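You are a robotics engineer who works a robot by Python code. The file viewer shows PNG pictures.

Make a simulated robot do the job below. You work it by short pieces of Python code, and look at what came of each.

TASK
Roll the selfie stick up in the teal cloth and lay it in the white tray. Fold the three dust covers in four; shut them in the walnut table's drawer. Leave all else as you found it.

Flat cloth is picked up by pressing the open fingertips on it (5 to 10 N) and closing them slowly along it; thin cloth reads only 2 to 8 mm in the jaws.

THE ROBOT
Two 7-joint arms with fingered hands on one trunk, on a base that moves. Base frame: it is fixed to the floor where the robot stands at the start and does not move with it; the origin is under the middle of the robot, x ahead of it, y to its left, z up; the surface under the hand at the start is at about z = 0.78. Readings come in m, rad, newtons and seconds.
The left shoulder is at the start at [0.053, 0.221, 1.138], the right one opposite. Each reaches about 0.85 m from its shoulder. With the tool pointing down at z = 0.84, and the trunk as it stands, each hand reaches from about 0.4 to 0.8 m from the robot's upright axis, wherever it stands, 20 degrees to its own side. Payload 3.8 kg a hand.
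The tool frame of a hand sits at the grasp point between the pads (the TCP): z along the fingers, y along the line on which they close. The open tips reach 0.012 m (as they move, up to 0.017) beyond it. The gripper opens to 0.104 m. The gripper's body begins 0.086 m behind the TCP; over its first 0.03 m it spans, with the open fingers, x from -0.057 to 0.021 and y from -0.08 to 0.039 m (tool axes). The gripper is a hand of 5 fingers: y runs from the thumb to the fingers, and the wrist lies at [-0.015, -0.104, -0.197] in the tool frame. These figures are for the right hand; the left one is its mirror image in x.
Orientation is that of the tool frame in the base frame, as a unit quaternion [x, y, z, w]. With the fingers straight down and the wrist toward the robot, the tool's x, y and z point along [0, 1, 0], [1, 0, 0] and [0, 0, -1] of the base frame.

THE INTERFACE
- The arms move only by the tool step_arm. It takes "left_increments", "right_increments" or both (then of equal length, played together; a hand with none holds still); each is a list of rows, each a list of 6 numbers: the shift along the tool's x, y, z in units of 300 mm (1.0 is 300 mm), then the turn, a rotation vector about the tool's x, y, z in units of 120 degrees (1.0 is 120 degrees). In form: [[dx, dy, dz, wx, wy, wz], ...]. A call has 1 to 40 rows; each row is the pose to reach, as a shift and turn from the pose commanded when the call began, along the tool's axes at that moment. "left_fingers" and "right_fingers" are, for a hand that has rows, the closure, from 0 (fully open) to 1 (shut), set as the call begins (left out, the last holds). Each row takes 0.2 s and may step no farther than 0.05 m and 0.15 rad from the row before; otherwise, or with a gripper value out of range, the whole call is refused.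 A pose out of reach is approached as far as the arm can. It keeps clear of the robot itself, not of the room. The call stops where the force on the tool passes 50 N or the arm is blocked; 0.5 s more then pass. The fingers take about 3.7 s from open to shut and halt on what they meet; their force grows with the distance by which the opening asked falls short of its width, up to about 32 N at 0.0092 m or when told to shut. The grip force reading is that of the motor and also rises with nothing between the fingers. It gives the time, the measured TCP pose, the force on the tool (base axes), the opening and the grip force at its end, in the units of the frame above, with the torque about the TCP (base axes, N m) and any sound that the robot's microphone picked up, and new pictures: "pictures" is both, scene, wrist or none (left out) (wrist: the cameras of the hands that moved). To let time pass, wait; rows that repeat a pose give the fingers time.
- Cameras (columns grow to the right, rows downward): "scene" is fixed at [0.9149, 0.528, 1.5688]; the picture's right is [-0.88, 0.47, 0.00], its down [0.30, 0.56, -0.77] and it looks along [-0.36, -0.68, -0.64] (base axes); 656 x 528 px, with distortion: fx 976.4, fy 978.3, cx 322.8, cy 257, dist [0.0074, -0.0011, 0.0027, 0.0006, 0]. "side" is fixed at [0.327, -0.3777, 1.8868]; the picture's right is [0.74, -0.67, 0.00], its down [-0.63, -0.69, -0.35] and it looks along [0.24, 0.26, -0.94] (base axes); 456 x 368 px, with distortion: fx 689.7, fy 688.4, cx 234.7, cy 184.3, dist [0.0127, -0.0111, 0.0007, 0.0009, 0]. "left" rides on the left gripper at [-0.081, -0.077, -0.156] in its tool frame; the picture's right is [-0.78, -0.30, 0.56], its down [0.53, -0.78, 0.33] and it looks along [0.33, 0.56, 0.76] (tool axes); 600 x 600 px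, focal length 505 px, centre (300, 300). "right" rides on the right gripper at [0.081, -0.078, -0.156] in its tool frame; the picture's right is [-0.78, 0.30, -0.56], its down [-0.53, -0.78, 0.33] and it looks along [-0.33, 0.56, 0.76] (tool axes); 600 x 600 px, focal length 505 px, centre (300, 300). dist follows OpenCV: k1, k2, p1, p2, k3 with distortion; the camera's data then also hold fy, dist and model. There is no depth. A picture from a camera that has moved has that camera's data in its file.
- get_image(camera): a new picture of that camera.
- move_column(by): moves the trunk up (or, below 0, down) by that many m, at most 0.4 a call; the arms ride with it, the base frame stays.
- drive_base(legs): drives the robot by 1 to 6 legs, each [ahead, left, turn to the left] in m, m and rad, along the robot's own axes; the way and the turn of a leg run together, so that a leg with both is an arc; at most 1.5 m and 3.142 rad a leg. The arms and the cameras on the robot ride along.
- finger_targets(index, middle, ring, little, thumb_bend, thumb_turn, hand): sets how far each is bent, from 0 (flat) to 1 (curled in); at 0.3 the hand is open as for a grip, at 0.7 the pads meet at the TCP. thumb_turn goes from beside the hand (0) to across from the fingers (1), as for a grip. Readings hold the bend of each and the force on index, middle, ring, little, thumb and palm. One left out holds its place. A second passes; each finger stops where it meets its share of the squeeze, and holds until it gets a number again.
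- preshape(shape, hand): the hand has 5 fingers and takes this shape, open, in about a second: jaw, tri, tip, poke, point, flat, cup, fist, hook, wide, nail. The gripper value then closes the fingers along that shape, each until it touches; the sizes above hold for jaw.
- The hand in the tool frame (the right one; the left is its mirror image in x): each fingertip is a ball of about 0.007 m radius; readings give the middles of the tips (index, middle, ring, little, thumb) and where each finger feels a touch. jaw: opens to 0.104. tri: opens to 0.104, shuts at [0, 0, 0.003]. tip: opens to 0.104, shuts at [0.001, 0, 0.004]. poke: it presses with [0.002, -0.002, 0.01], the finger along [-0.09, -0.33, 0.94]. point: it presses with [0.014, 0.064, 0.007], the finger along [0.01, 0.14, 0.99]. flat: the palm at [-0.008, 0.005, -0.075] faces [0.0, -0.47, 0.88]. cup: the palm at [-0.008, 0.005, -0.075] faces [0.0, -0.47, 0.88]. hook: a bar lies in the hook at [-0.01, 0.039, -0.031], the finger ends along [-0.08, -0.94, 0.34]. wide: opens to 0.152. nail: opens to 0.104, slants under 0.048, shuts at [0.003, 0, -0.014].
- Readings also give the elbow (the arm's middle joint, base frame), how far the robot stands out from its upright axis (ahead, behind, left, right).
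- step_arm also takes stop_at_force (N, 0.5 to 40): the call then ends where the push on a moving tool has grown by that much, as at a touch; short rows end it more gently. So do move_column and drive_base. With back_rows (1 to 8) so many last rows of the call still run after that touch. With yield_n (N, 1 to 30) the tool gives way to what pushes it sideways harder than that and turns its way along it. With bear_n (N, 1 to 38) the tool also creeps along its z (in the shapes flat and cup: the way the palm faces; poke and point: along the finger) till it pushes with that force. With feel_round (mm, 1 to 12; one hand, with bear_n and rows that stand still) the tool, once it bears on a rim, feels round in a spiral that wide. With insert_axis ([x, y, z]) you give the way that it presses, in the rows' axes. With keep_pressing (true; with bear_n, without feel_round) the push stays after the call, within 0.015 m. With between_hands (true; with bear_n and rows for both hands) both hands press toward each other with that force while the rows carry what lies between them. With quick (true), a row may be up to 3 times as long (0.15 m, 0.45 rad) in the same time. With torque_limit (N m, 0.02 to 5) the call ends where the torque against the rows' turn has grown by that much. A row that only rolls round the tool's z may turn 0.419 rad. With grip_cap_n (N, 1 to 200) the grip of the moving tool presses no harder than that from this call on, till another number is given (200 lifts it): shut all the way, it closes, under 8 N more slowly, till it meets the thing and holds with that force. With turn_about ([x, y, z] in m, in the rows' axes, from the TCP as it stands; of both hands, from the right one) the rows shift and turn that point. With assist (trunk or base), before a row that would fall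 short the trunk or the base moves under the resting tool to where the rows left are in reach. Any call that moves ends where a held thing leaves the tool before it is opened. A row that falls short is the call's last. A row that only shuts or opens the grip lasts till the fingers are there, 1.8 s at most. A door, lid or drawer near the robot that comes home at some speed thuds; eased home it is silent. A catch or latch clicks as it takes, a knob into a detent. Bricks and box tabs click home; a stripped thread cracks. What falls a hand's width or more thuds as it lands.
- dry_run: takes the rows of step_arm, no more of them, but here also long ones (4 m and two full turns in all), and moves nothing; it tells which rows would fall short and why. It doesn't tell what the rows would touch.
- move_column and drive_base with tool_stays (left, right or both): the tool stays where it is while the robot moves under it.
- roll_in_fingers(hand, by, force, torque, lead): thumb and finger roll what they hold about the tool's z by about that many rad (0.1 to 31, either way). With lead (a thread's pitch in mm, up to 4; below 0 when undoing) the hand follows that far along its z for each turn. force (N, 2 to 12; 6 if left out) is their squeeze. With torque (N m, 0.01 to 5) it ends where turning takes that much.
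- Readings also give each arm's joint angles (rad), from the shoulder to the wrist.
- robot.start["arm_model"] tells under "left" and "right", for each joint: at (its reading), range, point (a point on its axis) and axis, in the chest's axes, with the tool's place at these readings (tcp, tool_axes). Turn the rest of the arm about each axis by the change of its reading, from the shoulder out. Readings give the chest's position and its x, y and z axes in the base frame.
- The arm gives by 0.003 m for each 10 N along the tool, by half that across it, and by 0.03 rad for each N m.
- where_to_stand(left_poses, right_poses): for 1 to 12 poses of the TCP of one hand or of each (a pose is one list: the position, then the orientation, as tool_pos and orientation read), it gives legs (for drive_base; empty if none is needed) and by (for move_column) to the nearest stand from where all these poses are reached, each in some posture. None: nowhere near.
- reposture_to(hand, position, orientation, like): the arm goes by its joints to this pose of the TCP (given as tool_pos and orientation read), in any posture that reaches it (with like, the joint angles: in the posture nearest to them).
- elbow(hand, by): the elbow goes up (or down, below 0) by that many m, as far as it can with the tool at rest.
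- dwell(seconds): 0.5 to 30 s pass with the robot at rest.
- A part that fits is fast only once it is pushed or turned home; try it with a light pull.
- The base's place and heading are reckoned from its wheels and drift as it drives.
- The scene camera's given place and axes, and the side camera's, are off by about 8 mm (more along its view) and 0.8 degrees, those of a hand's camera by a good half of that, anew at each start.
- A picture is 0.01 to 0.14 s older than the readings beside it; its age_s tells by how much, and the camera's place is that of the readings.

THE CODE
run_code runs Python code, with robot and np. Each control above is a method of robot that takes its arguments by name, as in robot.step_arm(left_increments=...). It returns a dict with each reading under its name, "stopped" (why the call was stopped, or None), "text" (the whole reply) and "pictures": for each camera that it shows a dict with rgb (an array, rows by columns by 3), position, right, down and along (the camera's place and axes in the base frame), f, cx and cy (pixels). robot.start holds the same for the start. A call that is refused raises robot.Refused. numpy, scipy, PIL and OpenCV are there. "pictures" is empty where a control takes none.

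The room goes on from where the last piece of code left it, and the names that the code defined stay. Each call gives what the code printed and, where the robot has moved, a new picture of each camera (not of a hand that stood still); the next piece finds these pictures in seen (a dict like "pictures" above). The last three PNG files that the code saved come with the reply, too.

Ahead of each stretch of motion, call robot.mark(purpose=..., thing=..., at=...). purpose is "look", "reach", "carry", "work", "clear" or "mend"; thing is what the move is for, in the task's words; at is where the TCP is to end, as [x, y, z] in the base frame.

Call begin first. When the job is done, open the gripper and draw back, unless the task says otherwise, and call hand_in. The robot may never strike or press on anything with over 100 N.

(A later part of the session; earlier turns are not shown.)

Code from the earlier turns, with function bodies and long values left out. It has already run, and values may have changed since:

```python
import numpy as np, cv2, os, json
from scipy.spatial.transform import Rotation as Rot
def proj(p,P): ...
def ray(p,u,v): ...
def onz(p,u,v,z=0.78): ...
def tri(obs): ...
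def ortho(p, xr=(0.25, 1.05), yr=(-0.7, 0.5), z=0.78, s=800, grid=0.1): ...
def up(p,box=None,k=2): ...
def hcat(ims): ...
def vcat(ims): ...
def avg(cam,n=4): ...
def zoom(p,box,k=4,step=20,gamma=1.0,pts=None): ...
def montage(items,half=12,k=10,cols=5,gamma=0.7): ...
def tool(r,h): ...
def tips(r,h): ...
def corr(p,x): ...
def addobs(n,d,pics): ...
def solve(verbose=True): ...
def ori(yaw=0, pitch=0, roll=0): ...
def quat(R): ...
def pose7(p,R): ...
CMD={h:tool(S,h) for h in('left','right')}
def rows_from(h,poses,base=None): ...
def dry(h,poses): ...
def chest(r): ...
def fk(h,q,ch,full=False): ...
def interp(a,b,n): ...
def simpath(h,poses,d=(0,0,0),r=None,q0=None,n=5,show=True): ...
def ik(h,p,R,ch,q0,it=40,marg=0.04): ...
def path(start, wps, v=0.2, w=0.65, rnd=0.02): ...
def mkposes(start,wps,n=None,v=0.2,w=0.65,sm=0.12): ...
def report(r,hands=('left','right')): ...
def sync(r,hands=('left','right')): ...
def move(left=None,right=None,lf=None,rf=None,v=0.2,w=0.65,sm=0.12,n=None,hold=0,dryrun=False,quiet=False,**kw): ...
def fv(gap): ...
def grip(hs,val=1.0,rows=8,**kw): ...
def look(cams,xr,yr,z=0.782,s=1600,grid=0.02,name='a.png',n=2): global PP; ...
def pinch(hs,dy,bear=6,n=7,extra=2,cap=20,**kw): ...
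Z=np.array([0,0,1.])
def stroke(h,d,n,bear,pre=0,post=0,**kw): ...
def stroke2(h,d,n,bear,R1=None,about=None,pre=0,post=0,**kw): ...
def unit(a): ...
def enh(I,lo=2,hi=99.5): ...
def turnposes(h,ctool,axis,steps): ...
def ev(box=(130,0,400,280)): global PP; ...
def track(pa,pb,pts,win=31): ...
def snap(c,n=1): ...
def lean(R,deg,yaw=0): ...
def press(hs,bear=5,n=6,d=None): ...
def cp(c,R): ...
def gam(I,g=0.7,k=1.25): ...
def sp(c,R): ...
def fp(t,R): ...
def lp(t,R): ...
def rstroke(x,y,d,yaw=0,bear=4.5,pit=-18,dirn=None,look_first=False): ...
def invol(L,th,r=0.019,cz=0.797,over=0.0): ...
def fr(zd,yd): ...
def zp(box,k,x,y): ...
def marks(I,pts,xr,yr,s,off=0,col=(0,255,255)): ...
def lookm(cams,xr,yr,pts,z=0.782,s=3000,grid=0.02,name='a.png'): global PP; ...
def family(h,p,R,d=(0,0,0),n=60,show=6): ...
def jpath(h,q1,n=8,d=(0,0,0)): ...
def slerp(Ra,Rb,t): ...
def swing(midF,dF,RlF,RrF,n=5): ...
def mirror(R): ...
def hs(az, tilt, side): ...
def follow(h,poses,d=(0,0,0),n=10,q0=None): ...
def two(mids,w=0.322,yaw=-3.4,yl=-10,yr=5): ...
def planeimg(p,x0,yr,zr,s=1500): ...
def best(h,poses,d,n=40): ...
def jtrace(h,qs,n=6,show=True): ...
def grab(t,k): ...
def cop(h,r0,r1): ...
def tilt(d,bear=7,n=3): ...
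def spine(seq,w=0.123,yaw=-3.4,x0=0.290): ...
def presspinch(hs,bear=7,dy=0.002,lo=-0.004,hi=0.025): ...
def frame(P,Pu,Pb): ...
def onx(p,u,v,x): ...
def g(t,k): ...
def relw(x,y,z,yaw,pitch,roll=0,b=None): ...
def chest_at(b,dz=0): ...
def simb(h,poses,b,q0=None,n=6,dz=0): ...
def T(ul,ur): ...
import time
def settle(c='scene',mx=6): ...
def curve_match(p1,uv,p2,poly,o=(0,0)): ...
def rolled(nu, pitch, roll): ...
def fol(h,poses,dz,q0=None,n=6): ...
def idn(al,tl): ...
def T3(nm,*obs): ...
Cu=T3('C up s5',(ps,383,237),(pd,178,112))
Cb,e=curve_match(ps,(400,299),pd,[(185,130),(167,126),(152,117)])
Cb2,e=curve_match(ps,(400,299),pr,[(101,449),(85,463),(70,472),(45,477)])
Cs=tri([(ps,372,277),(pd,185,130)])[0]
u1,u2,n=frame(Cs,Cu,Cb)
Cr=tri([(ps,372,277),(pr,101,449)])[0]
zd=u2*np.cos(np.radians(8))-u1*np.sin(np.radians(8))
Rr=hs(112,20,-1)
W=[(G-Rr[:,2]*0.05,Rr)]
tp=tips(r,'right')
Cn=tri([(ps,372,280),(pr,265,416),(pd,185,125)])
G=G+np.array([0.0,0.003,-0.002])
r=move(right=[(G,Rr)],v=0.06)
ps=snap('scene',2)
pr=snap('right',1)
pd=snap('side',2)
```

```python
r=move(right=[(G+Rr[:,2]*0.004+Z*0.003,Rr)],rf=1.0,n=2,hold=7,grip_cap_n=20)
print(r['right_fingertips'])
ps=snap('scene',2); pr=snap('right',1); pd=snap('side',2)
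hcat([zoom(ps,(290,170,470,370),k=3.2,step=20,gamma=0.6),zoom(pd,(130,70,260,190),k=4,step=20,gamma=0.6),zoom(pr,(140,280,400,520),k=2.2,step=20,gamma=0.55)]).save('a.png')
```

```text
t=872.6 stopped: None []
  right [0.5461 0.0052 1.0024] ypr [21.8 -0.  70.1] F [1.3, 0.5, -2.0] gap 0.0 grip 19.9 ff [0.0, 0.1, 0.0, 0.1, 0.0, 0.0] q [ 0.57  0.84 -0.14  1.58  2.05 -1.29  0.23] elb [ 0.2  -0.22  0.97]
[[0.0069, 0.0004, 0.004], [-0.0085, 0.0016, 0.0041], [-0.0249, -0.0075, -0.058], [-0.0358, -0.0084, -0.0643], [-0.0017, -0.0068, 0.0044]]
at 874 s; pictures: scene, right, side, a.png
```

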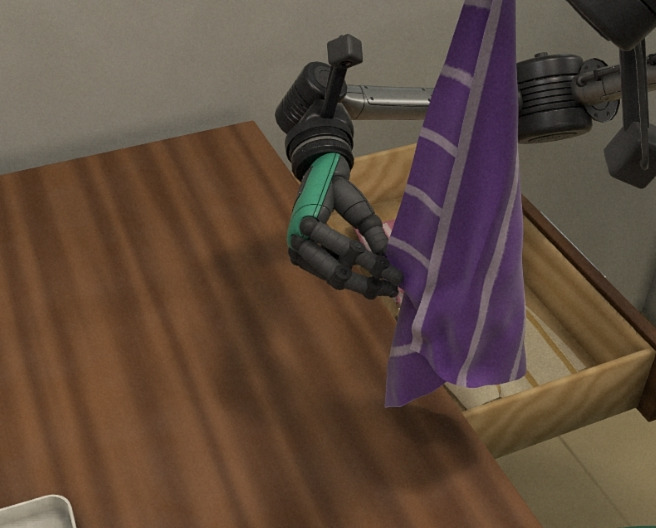

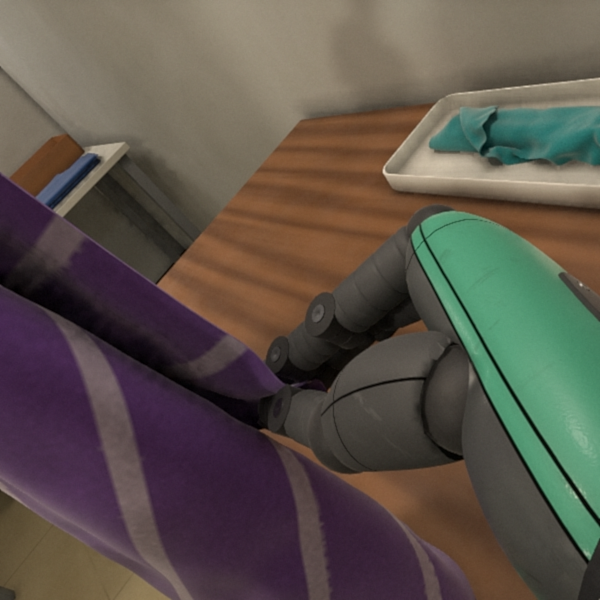

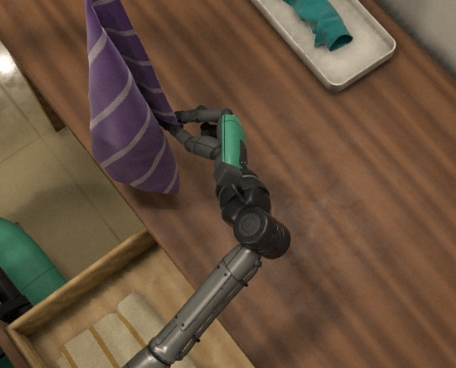

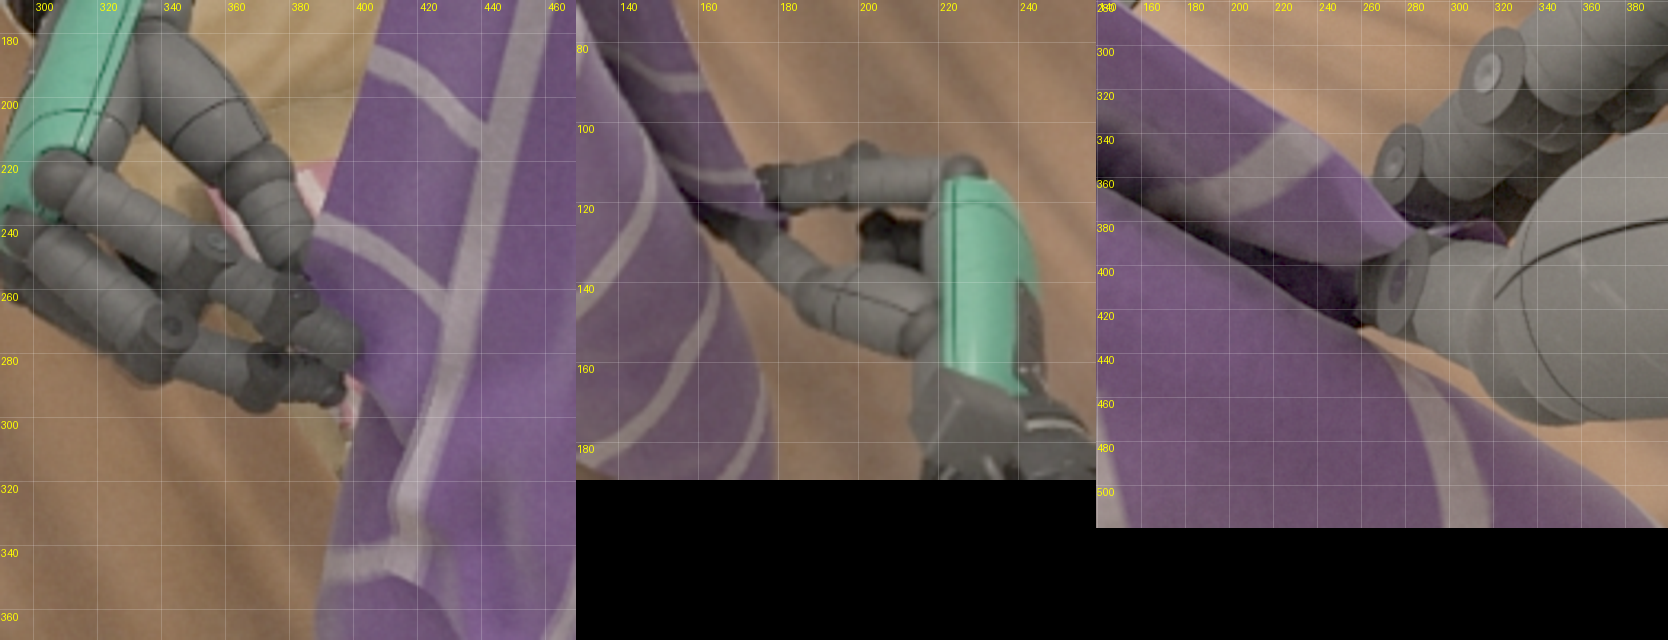

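```python
def rr(nu,pitch,roll): return ori(nu,pitch)@Rot.from_euler('y',roll,degrees=True).as_matrix()
wid=0.312; a=unit(90-1.5); YM=0.185
def lp(x,z,RL_,RR_,v=None,w=wid):
    m=np.array([x,YM,z]); t=() if v is None else (v,)
    return (m+a*w/2,RL_)+t,(m-a*w/2,RR_)+t
S0=lp(0.50,1.215,idn(-80,25),rr(12,-22,32))
WL,WR_=swing((S0[0][0]+S0[1][0])/2,S0[0][0]-S0[1][0],S0[0][1],S0[1][1],n=5)
lay=[lp(0.492,1.157,idn(-75,28),rr(12,-24,32)),lp(0.522,1.127,idn(-68,30),rr(10,-28,28)),lp(0.63,1.045,idn(-48,38),rr(8,-35,15)),lp(0.739,0.944,idn(-30,45),rr(5,-38,5)),
     lp(0.666,0.941,idn(-42,48),rr(5,-38,3)),lp(0.585,0.877,idn(-55,52),rr(5,-38,0)),lp(0.548,0.827,idn(-62,55),rr(5,-38,0)),lp(0.52,0.802,idn(-65,55),rr(5,-38,0))]
simpath('left',WL+[l[0] for l in lay]); simpath('right',WR_+[l[1] for l in lay])
r=move(left=WL+[l[0] for l in lay],right=WR_+[l[1] for l in lay],dryrun=True)
```

```text
left [0.499 0.132 1.308] err 0.000 0.00 (max 0.000 0.00) q [ 1.73  0.1  -0.58  1.06  2.24 -1.72 -2.1 ] elbow [0.38 0.45 1.16] wrist [0.58 0.32 1.39]
   left [0.499 0.199 1.295] err 0.000 0.00 (max 0.000 0.00) q [ 1.66  0.24 -0.52  1.17  2.28 -1.79 -2.05] elbow [0.38 0.49 1.14] wrist [0.58 0.39 1.38]
   left [0.5   0.257 1.274] err 0.000 0.00 (max 0.000 0.00) q [ 1.59  0.39 -0.51  1.25  2.35 -1.85 -2.06] elbow [0.37 0.53 1.13] wrist [0.58 0.45 1.36]
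   left [0.502 0.305 1.246] err 0.000 0.00 (max 0.000 0.00) q [ 1.53  0.52 -0.52  1.3   2.4  -1.89 -2.11] elbow [0.35 0.57 1.11] wrist [0.58 0.49 1.34]
   left [0.504 0.341 1.215] err 0.000 0.00 (max 0.000 0.00) q [ 1.46  0.63 -0.54  1.33  2.44 -1.92 -2.17] elbow [0.33 0.59 1.1 ] wrist [0.58 0.53 1.31]
   left [0.496 0.341 1.157] err 0.000 0.00 (max 0.000 0.00) q [ 1.28  0.74 -0.51  1.53  2.38 -1.81 -2.18] elbow [0.31 0.62 1.06] wrist [0.55 0.53 1.26]
   left [0.526 0.341 1.127] err 0.000 0.00 (max 0.000 0.00) q [ 1.24  0.74 -0.53  1.52  2.28 -1.74 -2.19] elbow [0.3  0.62 1.06] wrist [0.56 0.53 1.24]
   left [0.634 0.341 1.045] err 0.000 0.00 (max 0.000 0.00) q [ 1.27  0.65 -0.66  1.29  1.99 -1.54 -2.17] elbow [0.32 0.6  1.05] wrist [0.61 0.52 1.18]
   left [0.743 0.341 0.944] err 0.000 0.00 (max 0.000 0.00) q [ 1.36  0.39 -0.76  0.77  1.75 -1.35 -2.23] elbow [0.36 0.53 1.06] wrist [0.68 0.5  1.09]
   left [0.67  0.341 0.941] err 0.000 0.00 (max 0.000 0.00) q [ 1.25  0.53 -0.75  1.07  1.82 -1.5  -2.2 ] elbow [0.33 0.56 1.04] wrist [0.65 0.5  1.1 ]
   left [0.589 0.341 0.877] err 0.000 0.00 (max 0.000 0.00) q [ 1.1   0.66 -0.83  1.28  1.89 -1.57 -2.3 ] elbow [0.3  0.59 1.01] wrist [0.61 0.49 1.04]
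   left [0.552 0.341 0.827] err 0.000 0.00 (max 0.000 0.00) q [ 1.05  0.68 -0.93  1.32  1.9  -1.58 -2.39] elbow [0.29 0.6  1.  ] wrist [0.6  0.48 1.  ]
   left [0.524 0.341 0.802] err 0.000 0.00 (max 0.000 0.00) q [ 0.99  0.73 -0.95  1.39  1.9  -1.55 -2.44] elbow [0.28 0.61 0.99] wrist [0.58 0.48 0.97]
   right [ 0.538 -0.006  1.028] err 0.000 0.00 (max 0.000 0.00) q [ 0.52  0.86 -0.01  1.72  1.92 -1.29  0.27] elbow [ 0.19 -0.23  0.97] wrist [ 0.49 -0.21  1.1 ]
   right [ 0.529 -0.012  1.064] err 0.000 0.00 (max 0.000 0.00) q [ 0.5   0.92  0.08  1.86  1.84 -1.26  0.34] elbow [ 0.18 -0.24  0.98] wrist [ 0.46 -0.21  1.15]
   right [ 0.519 -0.009  1.109] err 0.000 0.00 (max 0.000 0.00) q [ 0.54  1.    0.13  1.98  1.77 -1.23  0.43] elbow [ 0.18 -0.26  1.  ] wrist [ 0.43 -0.19  1.21]
   right [0.507 0.004 1.16 ] err 0.000 0.00 (max 0.000 0.00) q [ 0.68  1.1   0.09  2.09  1.7  -1.21  0.56] elbow [ 0.19 -0.27  1.04] wrist [ 0.4  -0.16  1.27]
   right [0.496 0.029 1.215] err 0.000 0.00 (max 0.000 0.00) q [ 1.03  1.16 -0.13  2.15  1.61 -1.23  0.72] elbow [ 0.21 -0.28  1.08] wrist [ 0.37 -0.12  1.32]
   right [0.488 0.029 1.157] err 0.000 0.00 (max 0.000 0.00) q [ 0.53  1.19  0.2   2.3   1.56 -1.06  0.66] elbow [ 0.16 -0.28  1.05] wrist [ 0.36 -0.12  1.26]
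   right [0.518 0.029 1.127] err 0.000 0.00 (max 0.000 0.00) q [ 0.47  1.18  0.11  2.32  1.34 -0.95  0.68] elbow [ 0.16 -0.28  1.05] wrist [ 0.37 -0.1   1.23]
   right [0.626 0.029 1.045] err 0.000 0.00 (max 0.000 0.00) q [ 0.68  0.97 -0.36  2.12  0.72 -0.84  0.69] elbow [ 0.21 -0.24  1.  ] wrist [ 0.44 -0.06  1.14]
   right [0.735 0.029 0.944] err 0.000 0.00 (max 0.000 0.00) q [ 0.75  0.63 -0.55  1.7   0.23 -0.69  0.67] elbow [ 0.25 -0.17  0.95] wrist [ 0.54 -0.02  1.03]
   right [0.662 0.029 0.941] err 0.000 0.00 (max 0.000 0.00) q [ 0.53  0.73 -0.46  2.01  0.11 -0.81  0.78] elbow [ 0.2  -0.19  0.94] wrist [ 0.46 -0.01  1.03]
   right [0.581 0.029 0.877] err 0.000 0.00 (max 0.000 0.00) q [ 0.15  0.75 -0.39  2.21 -0.22 -0.79  0.93] elbow [ 0.12 -0.2   0.92] wrist [ 0.38 -0.    0.97]
   right [0.544 0.029 0.827] err 0.000 0.00 (max 0.000 0.00) q [-0.07  0.7  -0.35  2.21 -0.43 -0.67  1.03] elbow [ 0.07 -0.19  0.91] wrist [ 0.34 -0.    0.92]
   right [0.516 0.029 0.802] err 0.000 0.00 (max 0.000 0.00) q [-0.2   0.67 -0.32  2.22 -0.58 -0.6   1.09] elbow [ 0.04 -0.18  0.91] wrist [ 0.31 -0.    0.89]
27 rows; every row is in reach
left
at 874 s; pictures: scene, side
```

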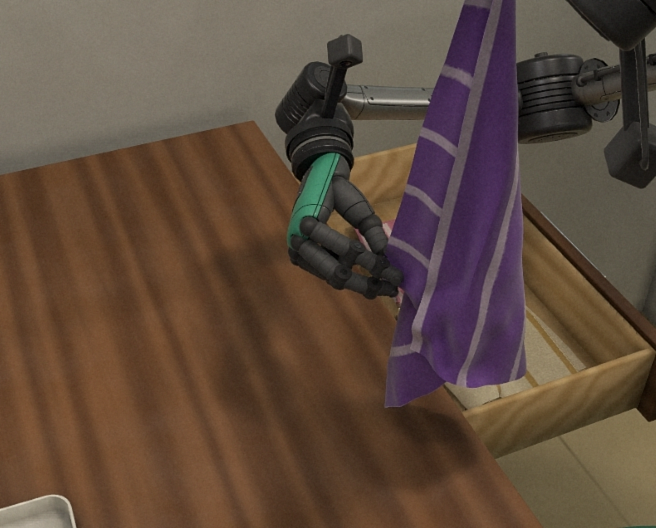

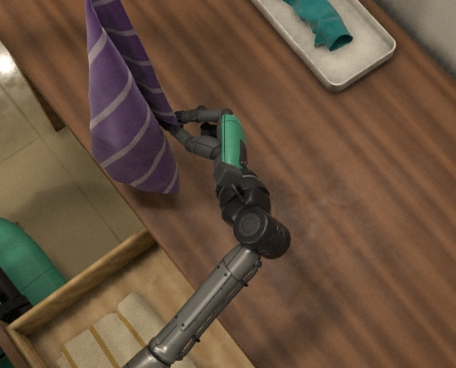

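```python
robot.mark(purpose='work',thing='purple dust cover (spread it)',at=[0.504,0.341,1.215])
r=move(left=WL,right=WR_,v=0.15)
time.sleep(2.5); settle()
```

```text
t=876.9 stopped: None []
  left [0.5034 0.3412 1.2155] ypr [-170.4    0.    65.3] F [0.0, -0.3, -0.1] gap 0.0 grip 20.1 ff [0.0, 0.0, 0.0, 0.1, 0.0, 0.0] q [ 1.54  0.71 -0.7   1.33  2.54 -1.87 -2.25] elb [0.32 0.61 1.12]
  right [0.4956 0.0287 1.2152] ypr [ 11.9 -22.2  32.1] F [0.4, -0.1, -1.1] gap 0.0 grip 20.0 ff [0.0, 0.1, 0.1, 0.0, 0.0, 0.0] q [ 1.06  1.23 -0.18  2.15  1.65 -1.16  0.72] elb [ 0.19 -0.28  1.1 ]
settled 0 0
at 879 s; pictures: scene, right, left, side
```

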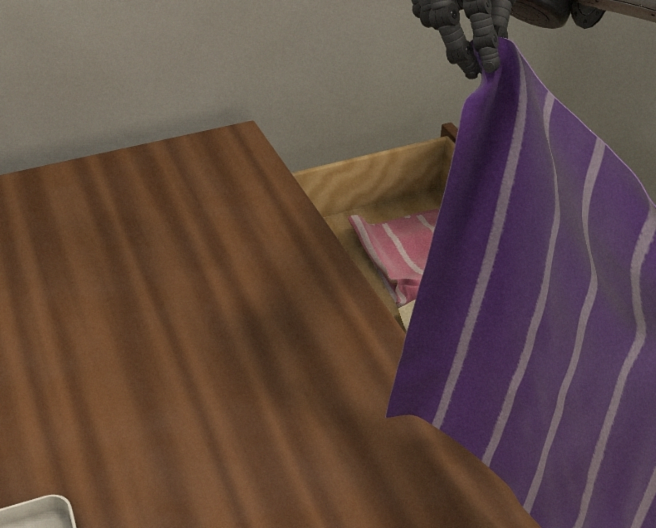

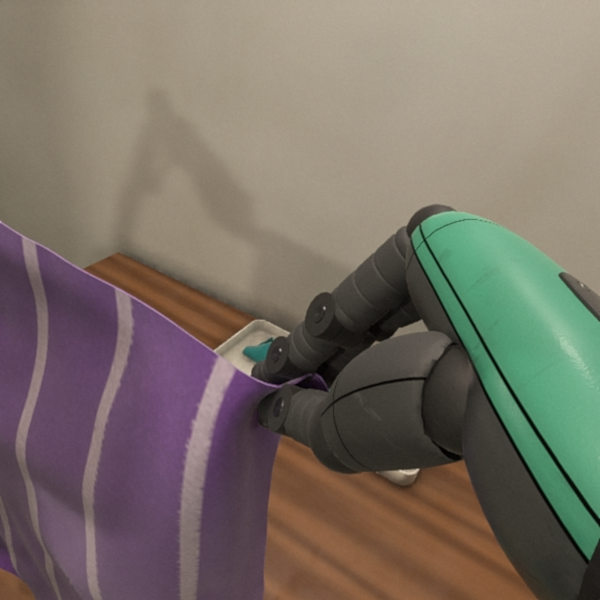

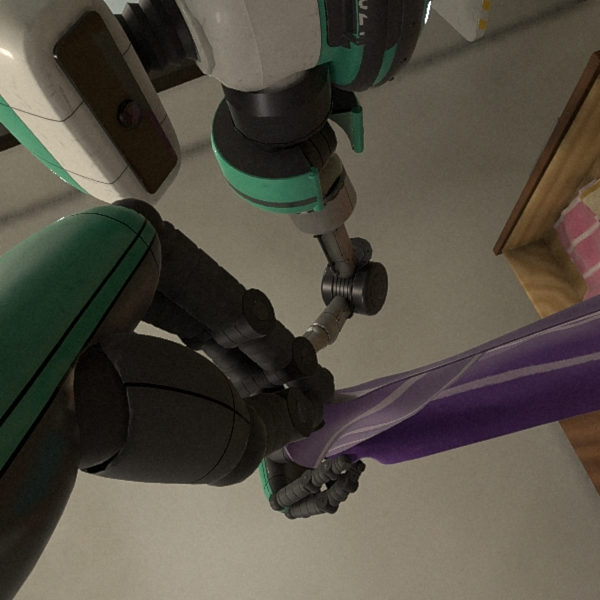

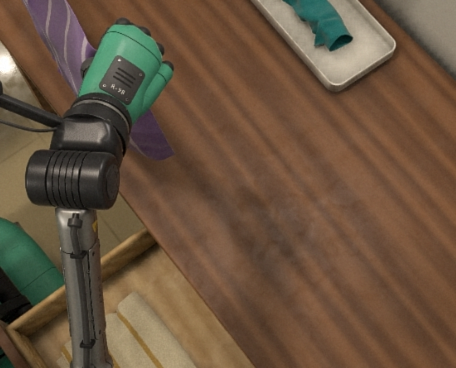

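```python
ps=snap('scene',2); pd=snap('side',2)
print(tri([(ps,387,416),(pd,176,154)]))
robot.mark(purpose='work',thing='purple dust cover (first fold)',at=[0.524,0.341,0.802])
lay=[lp(0.492,1.160,idn(-75,28),rr(12,-24,32),0.12),lp(0.522,1.128,idn(-68,30),rr(10,-28,28),0.12),lp(0.63,1.045,idn(-48,38),rr(8,-35,15),0.14),lp(0.739,0.944,idn(-30,45),rr(5,-38,5),0.14)]
r=move(left=[l[0] for l in lay],right=[l[1] for l in lay],dryrun=True)
if 'every row is in reach' in r['text']:
    r=move(left=[l[0] for l in lay],right=[l[1] for l in lay],v=0.14)
look(['side','right','left','scene'],(0.44,0.80),(-0.06,0.44),z=0.783,s=1300,name='a.png')
```

```text
(array([0.5506, 0.0184, 0.8394]), [1.8464244170420818, 1.0818660718449935])
17 rows; every row is in reach
left 
t=882.8 stopped: None []
  left [0.7429 0.3412 0.9444] ypr [-119.9   -0.1   44.9] F [0.3, -0.3, -0.2] gap 0.0 grip 19.8 ff [0.0, 0.0, 0.1, 0.0, 0.1, 0.0] q [ 1.43  0.45 -0.99  0.77  1.96 -1.28 -2.25] elb [0.36 0.54 1.08]
  right [0.735  0.0286 0.9445] ypr [  5.4 -37.9   4.8] F [0.9, 0.0, 0.0] gap 0.0 grip 20.1 ff [0.0, 0.0, 0.0, 0.0, 0.0, 0.0] q [ 0.77  0.65 -0.57  1.7   0.23 -0.69  0.7 ] elb [ 0.25 -0.17  0.95]
at 883 s; pictures: scene, right, left, side, a.png
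```

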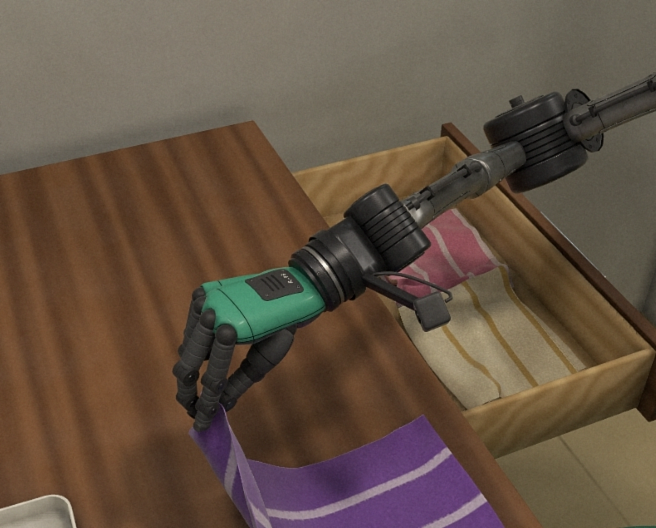

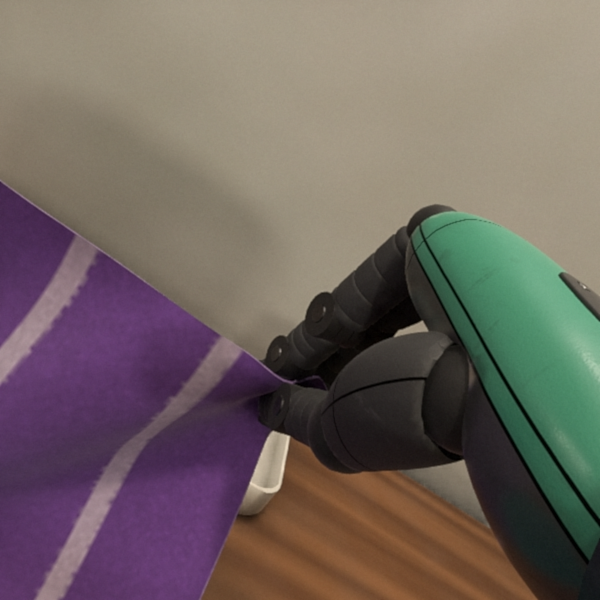

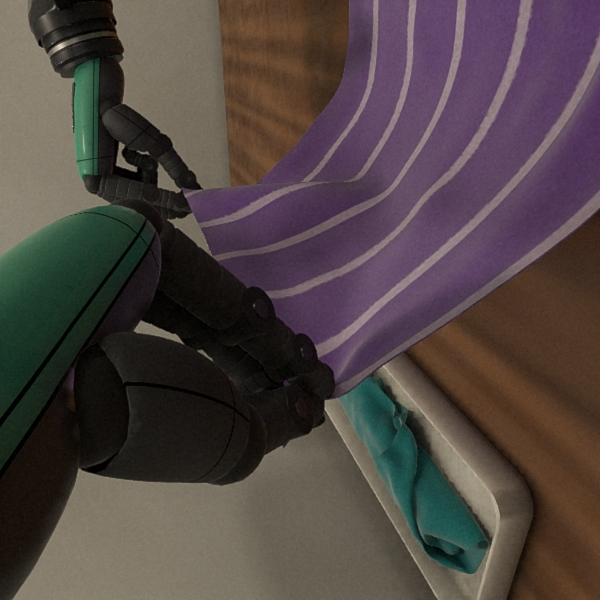

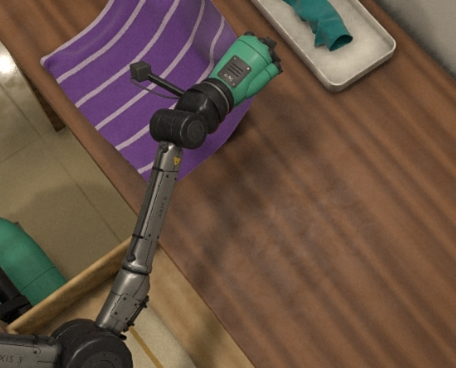

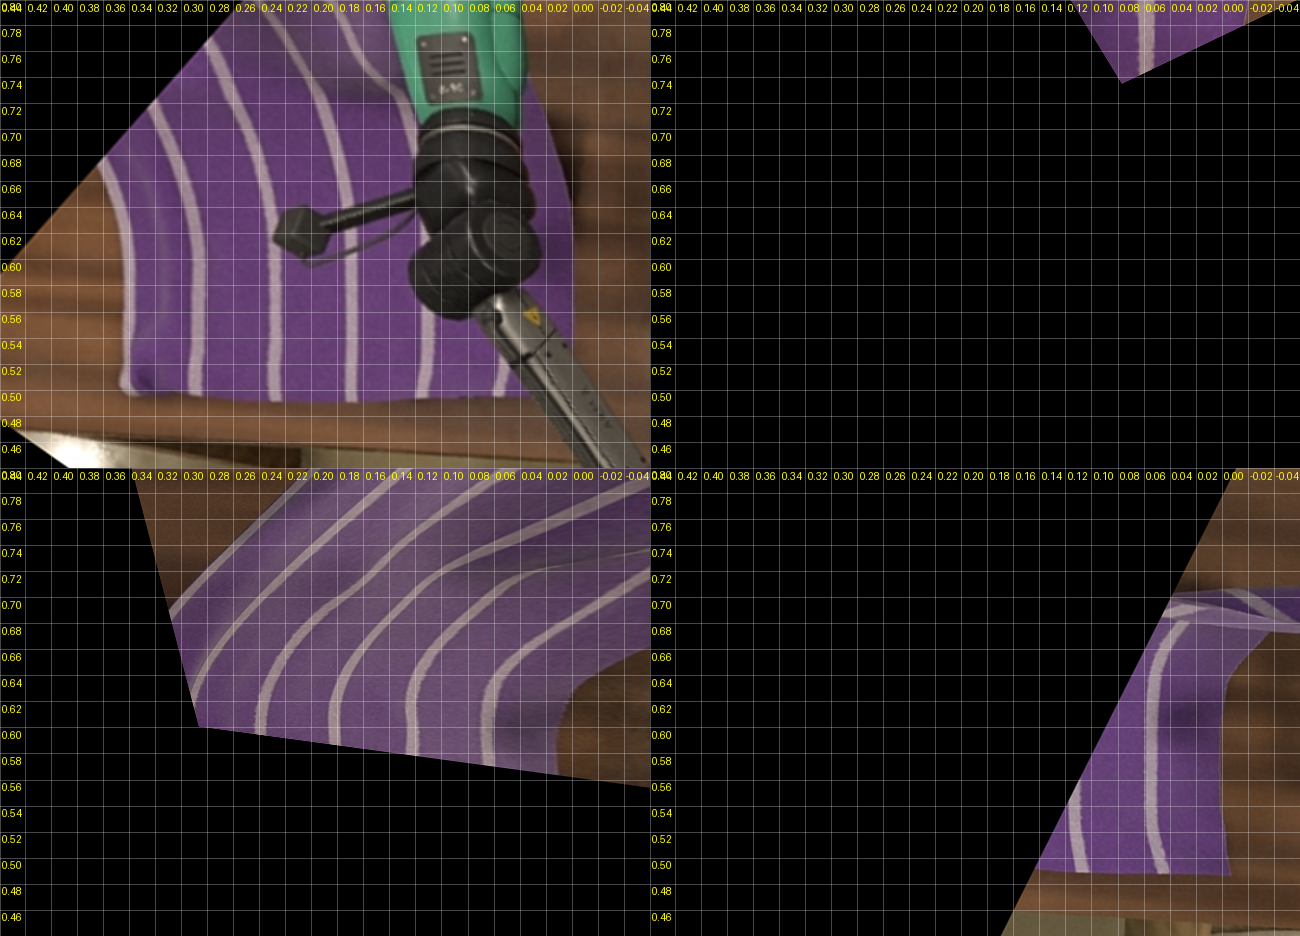

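```python
YM=0.181; a=unit(90-0.5)
lay=[lp(0.660,0.941,idn(-42,48),rr(5,-38,3),0.1),lp(0.578,0.879,idn(-55,52),rr(5,-38,0),0.1),lp(0.538,0.830,idn(-62,55),rr(5,-38,0),0.08)]
r=move(left=[l[0] for l in lay],right=[l[1] for l in lay],dryrun=True)
if 'every row is in reach' in r['text']:
    r=move(left=[l[0] for l in lay],right=[l[1] for l in lay],v=0.1)
look(['side','right','left','scene'],(0.44,0.74),(-0.06,0.44),z=0.785,s=1500,name='a.png')
```

```text
16 rows; every row is in reach
left 
t=886.6 stopped: None []
  left [0.5389 0.3371 0.8306] ypr [-152.1   -0.2   34.8] F [0.3, -0.2, 0.2] gap 0.0 grip 20.0 ff [0.1, 0.0, 0.0, 0.1, 0.0, 0.0] q [ 1.14  0.77 -1.09  1.4   2.02 -1.48 -2.39] elb [0.29 0.62 1.02]
  right [0.5368 0.0249 0.8298] ypr [  4.7 -37.9   0.2] F [1.1, 0.1, 0.0] gap 0.0 grip 20.1 ff [0.0, 0.0, 0.0, 0.1, 0.0, 0.1] q [-0.08  0.77 -0.36  2.24 -0.45 -0.7   1.09] elb [ 0.07 -0.21  0.92]
at 887 s; pictures: scene, right, left, side, a.png
```

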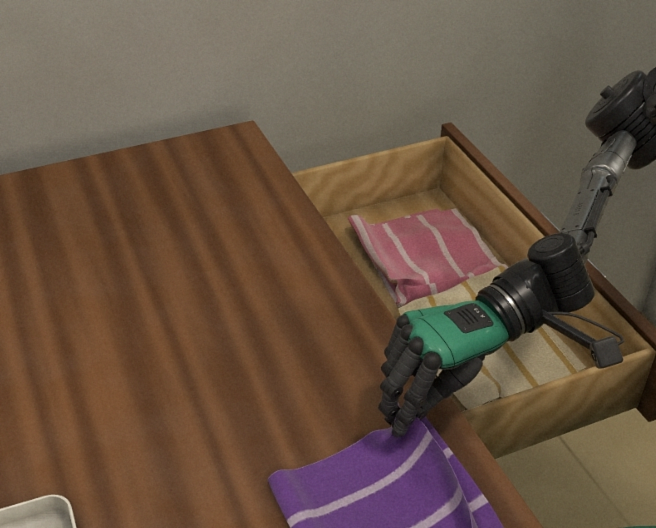

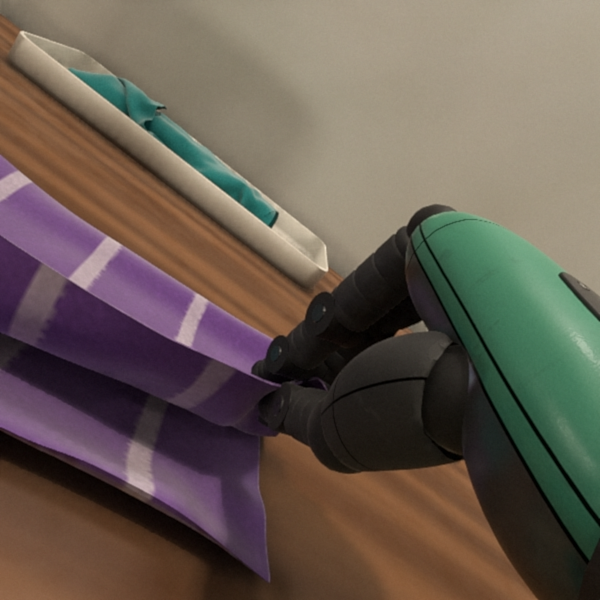

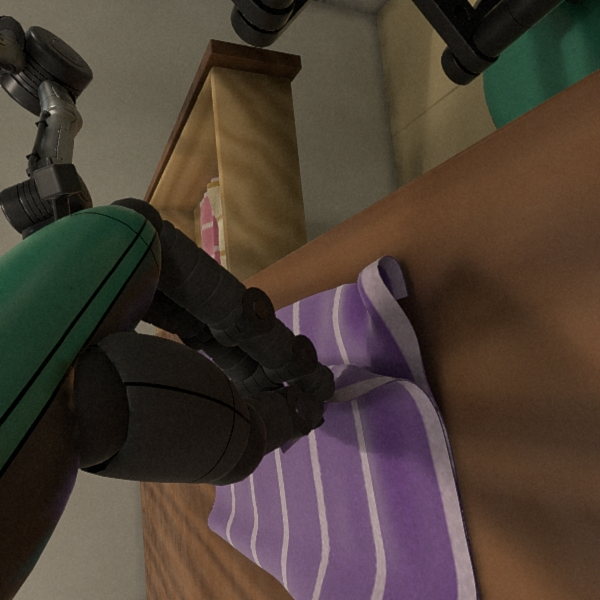

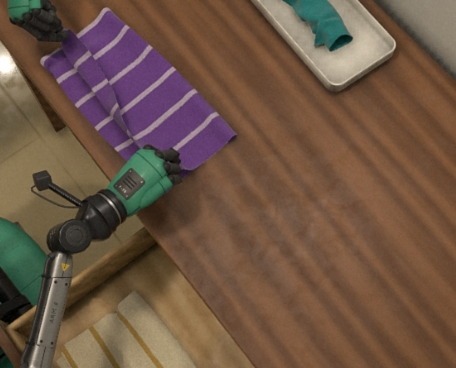

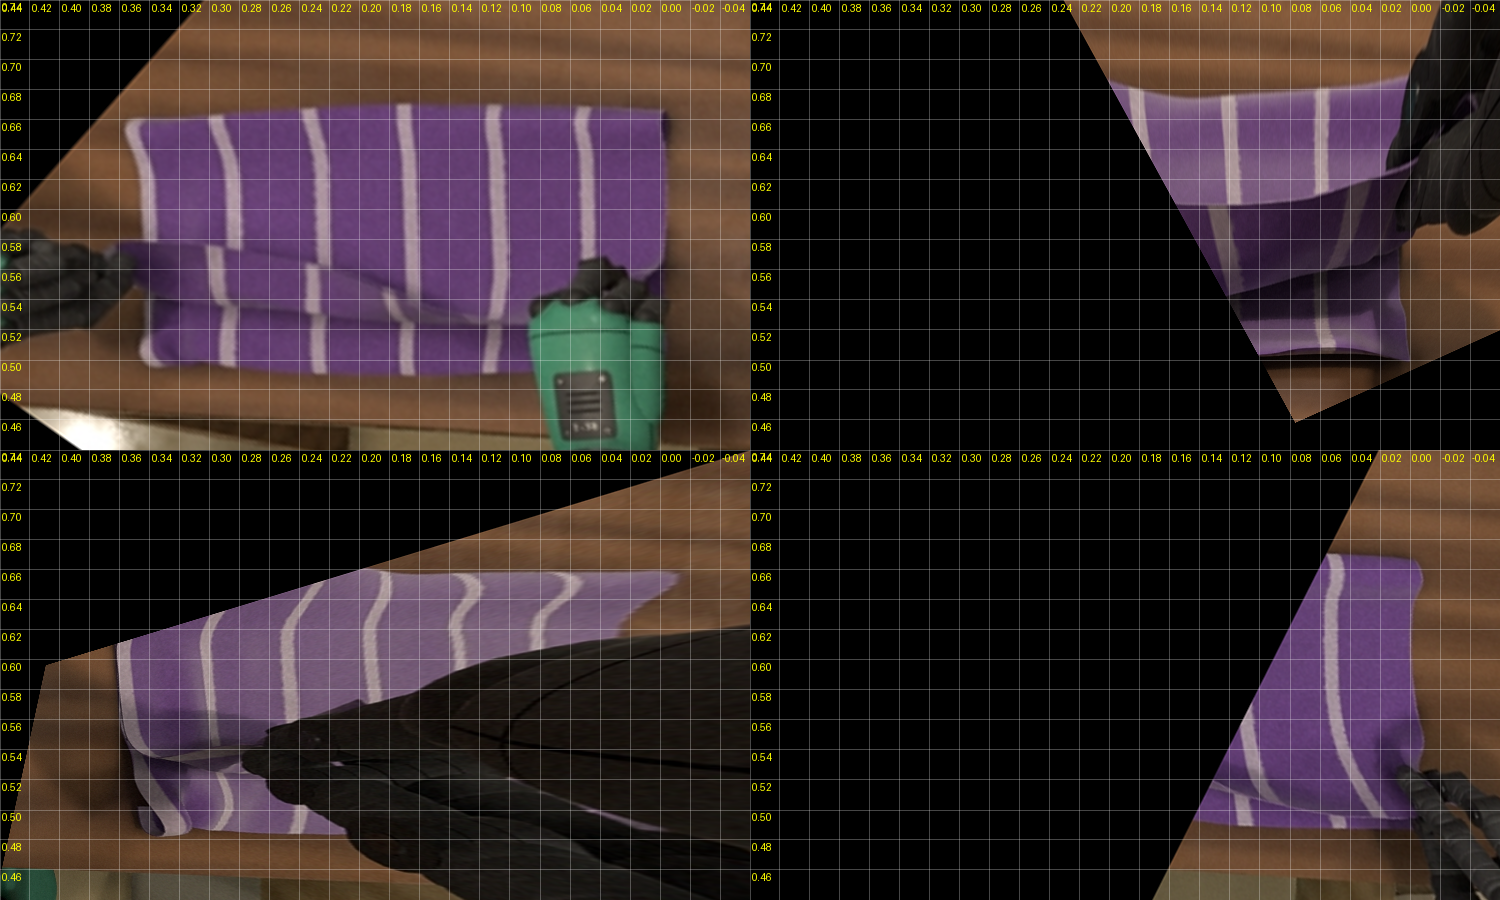

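```python
RL=idn(-62,58); RR=rr(5,-38,0)
r=move(left=[(np.array([0.515,0.337,0.812]),RL,0.05),(np.array([0.501,0.338,0.799]),RL,0.04)],right=[(np.array([0.520,0.024,0.813]),RR,0.05),(np.array([0.507,0.024,0.803]),RR,0.04)],v=0.05)
look(['side','right','left','scene'],(0.44,0.74),(-0.06,0.44),z=0.785,s=1500,name='a.png')
```

```text
t=889.3 stopped: None []
  left [0.5008 0.3378 0.7992] ypr [-151.9   -0.    32.2] F [0.3, -0.3, 0.2] gap 0.0 grip 20.2 ff [0.1, 0.0, 0.0, 0.1, 0.0, 0.1] q [ 1.08  0.85 -1.14  1.54  1.99 -1.4  -2.35] elb [0.27 0.63 1.02]
  right [0.5066 0.024  0.8036] ypr [  4.7 -37.9   0.2] F [1.0, 0.2, 0.5] gap 0.0 grip 20.1 ff [0.1, 0.0, 0.0, 0.0, 0.0, 0.1] q [-0.24  0.72 -0.32  2.26 -0.61 -0.62  1.16] elb [ 0.03 -0.2   0.92]
at 889 s; pictures: scene, right, left, side, a.png
```

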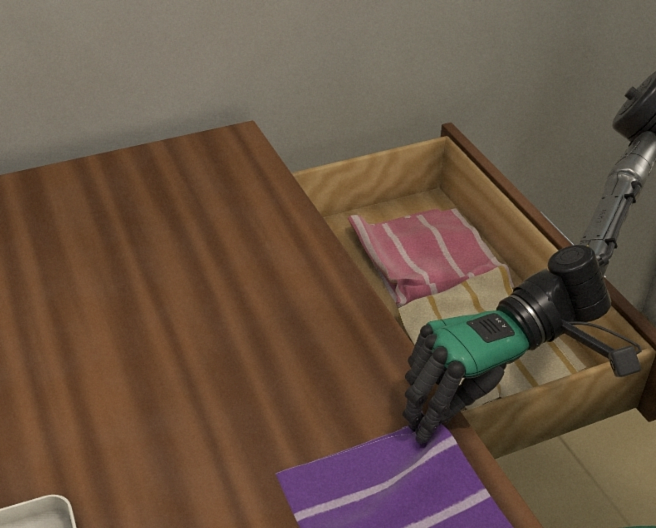

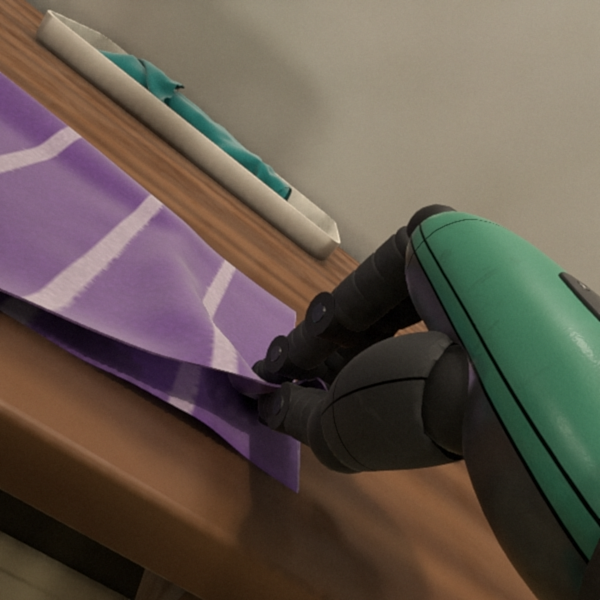

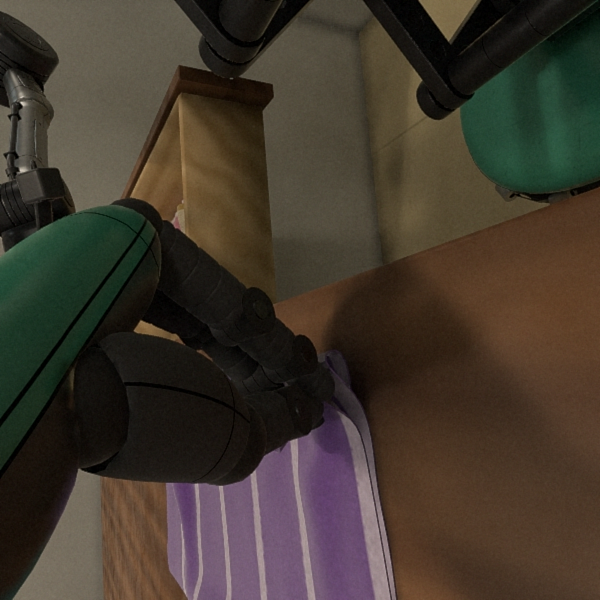

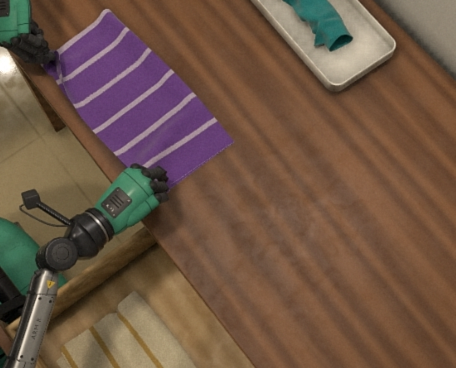

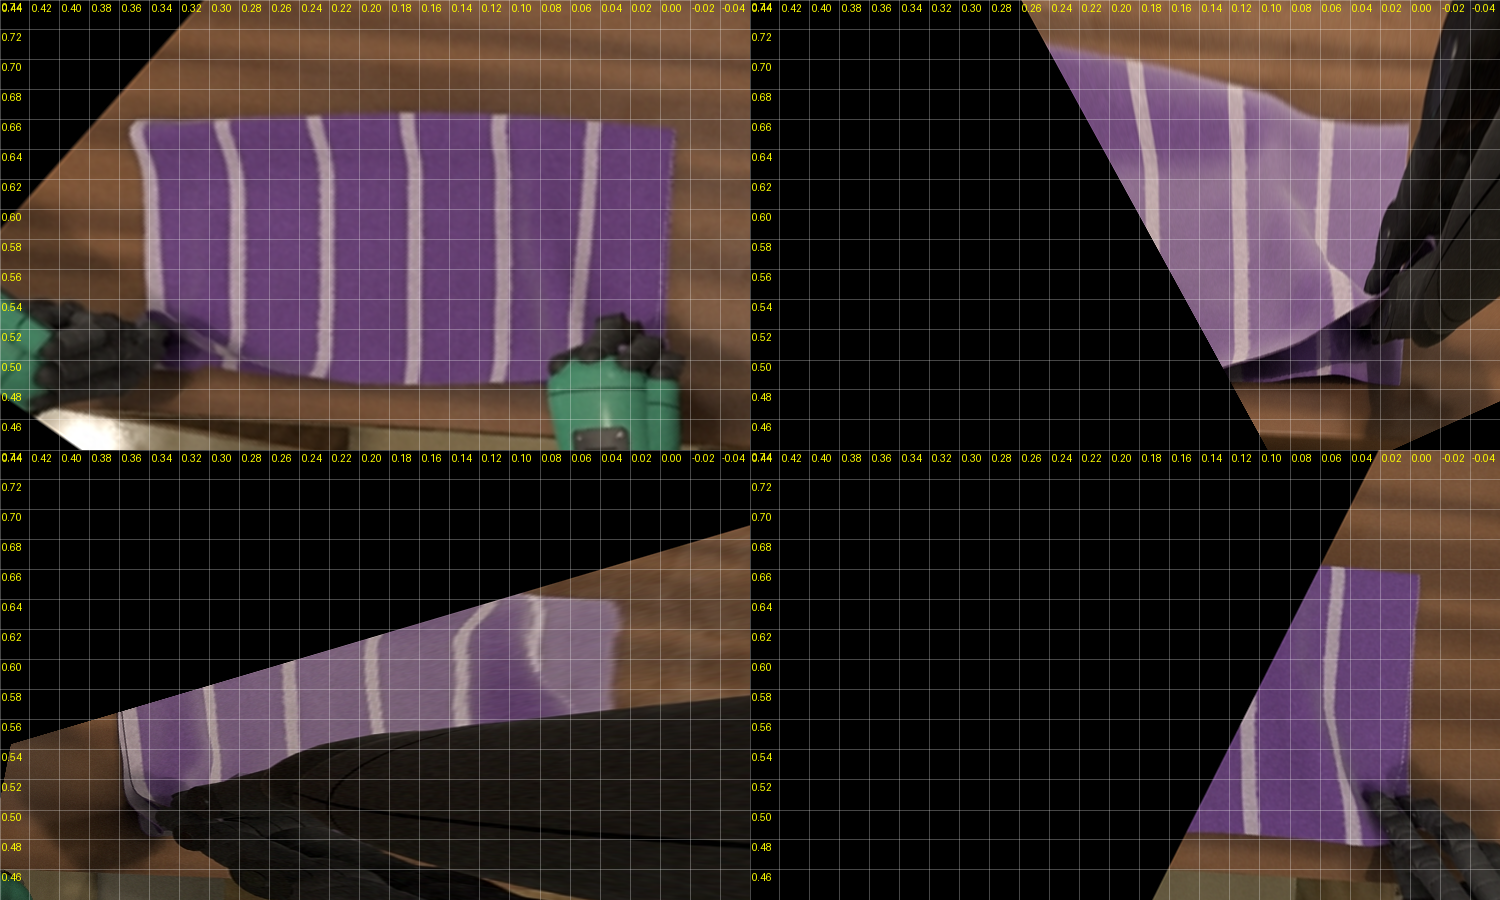

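```python
robot.mark(purpose='clear',thing='purple dust cover',at=[0.46,0.36,0.84])
r=move(left=[(np.array([0.497,0.339,0.801]),RL)],right=[(np.array([0.507,0.024,0.807]),RR)],lf=fv(0.022),rf=fv(0.022),n=2,hold=3)
robot.mark(purpose='reach',thing='purple dust cover (middle of the strip)',at=[0.644,0.18,0.84])
WL=[(np.array([0.462,0.348,0.806]),RL,0.07),(np.array([0.47,0.345,0.865]),slerp(RL,ori(-90,0),0.35)),(np.array([0.60,0.25,0.875]),slerp(RL,ori(-90,0),0.8)),(np.array([0.644,0.178,0.842]),ori(-90,0))]
WR_=[(np.array([0.470,0.022,0.812]),RR,0.07),(np.array([0.462,0.03,0.865]),ori(25,-26)),(np.array([0.485,0.11,0.87]),ori(65,-8)),(np.array([0.516,0.176,0.848]),ori(89.5,0))]
simpath('left',[w[:2] for w in WL]); simpath('right',[w[:2] for w in WR_])
r=move(left=WL,right=WR_,dryrun=True)
if 'every row is in reach' in r['text']:
    r=move(left=WL,right=WR_)
pts=[CMD['left'][0],CMD['right'][0]]
lookm(['left','right','side'],(0.44,0.70),(-0.04,0.38),pts,z=0.785,s=1350,name='a.png')
```

```text
t=890.6 stopped: None []
  left [0.4969 0.3392 0.8011] ypr [-151.9   -0.    32.2] F [0.2, -0.5, 0.1] gap 0.0235 grip 0.0 ff [0.0, 0.0, 0.0, 0.0, 0.0, 0.0] q [ 1.07  0.86 -1.14  1.56  2.   -1.39 -2.34] elb [0.26 0.64 1.02]
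  right [0.5066 0.024  0.8076] ypr [  4.9 -37.9  -0.1] F [1.2, -0.1, 0.0] gap 0.0238 grip 0.1 ff [0.0, 0.0, 0.0, 0.0, 0.0, 0.0] q [-0.23  0.73 -0.32  2.26 -0.6  -0.63  1.15] elb [ 0.04 -0.2   0.92]
   left [0.462 0.348 0.806] err 0.000 0.00 (max 0.000 0.00) q [ 0.94  0.95 -1.02  1.72  1.96 -1.39 -2.29] elbow [0.24 0.66 1.01] wrist [0.51 0.48 0.98]
   left [0.47  0.345 0.865] err 0.000 0.00 (max 0.000 0.00) q [ 1.    0.99 -0.95  1.84  1.94 -1.34 -1.74] elbow [0.24 0.66 1.03] wrist [0.5  0.47 1.05]
   left [0.6   0.25  0.875] err 0.000 0.00 (max 0.000 0.00) q [ 1.3   0.47 -1.09  1.26  1.72 -1.31 -1.19] elbow [0.34 0.54 1.04] wrist [0.62 0.36 1.07]
   left [0.644 0.178 0.842] err 0.000 0.00 (max 0.000 0.00) q [ 1.39  0.12 -1.16  0.79  1.64 -1.24 -1.08] elbow [0.37 0.44 1.05] wrist [0.66 0.28 1.04]
   right [0.47  0.022 0.812] err 0.000 0.00 (max 0.000 0.00) q [-0.4   0.75 -0.26  2.36 -0.7  -0.62  1.22] elbow [ 0.   -0.2   0.94] wrist [ 0.27 -0.01  0.9 ]
   right [0.462 0.03  0.865] err 0.002 0.00 (max 0.002 0.00) q [-0.41  1.45  0.01  2.47  0.01 -0.51  1.23] elbow [ 0.1  -0.3   1.09] wrist [ 0.31 -0.06  1.  ]
   right [0.485 0.11  0.87 ] err 0.000 0.00 (max 0.000 0.00) q [-0.65  2.44  0.37  2.1   0.21  0.14  1.5 ] elbow [ 0.28 -0.19  1.28] wrist [ 0.44 -0.01  1.05]
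   right [0.516 0.176 0.848] err 0.003 0.01 (max 0.003 0.01) q [-1.11  2.53  0.92  1.72 -0.75  0.6   2.13] elbow [ 0.34 -0.16  1.2 ] wrist [0.53 0.07 1.05]
18 rows; every row is in reach
left 
t=894.6 stopped: None []
  left [0.644  0.1775 0.8424] ypr [-90.1  -0.1  -0.1] F [0.3, -0.6, 0.3] gap 0.0232 grip 0.1 ff [0.0, 0.0, 0.0, 0.0, 0.1, 0.0] q [ 1.43  0.14 -1.28  0.78  1.76 -1.2  -1.09] elb [0.37 0.45 1.06]
  right [0.5153 0.1754 0.8482] ypr [89.4  0.1  0.2] F [0.8, 0.3, 0.0] gap 0.0238 grip 0.0 ff [0.1, 0.0, 0.0, 0.0, 0.0, 0.0] q [ 1.01  0.6  -0.93  1.7   1.44 -1.31 -0.72] elb [ 0.3  -0.15  0.98]
at 895 s; pictures: scene, right, left, side, a.png
```

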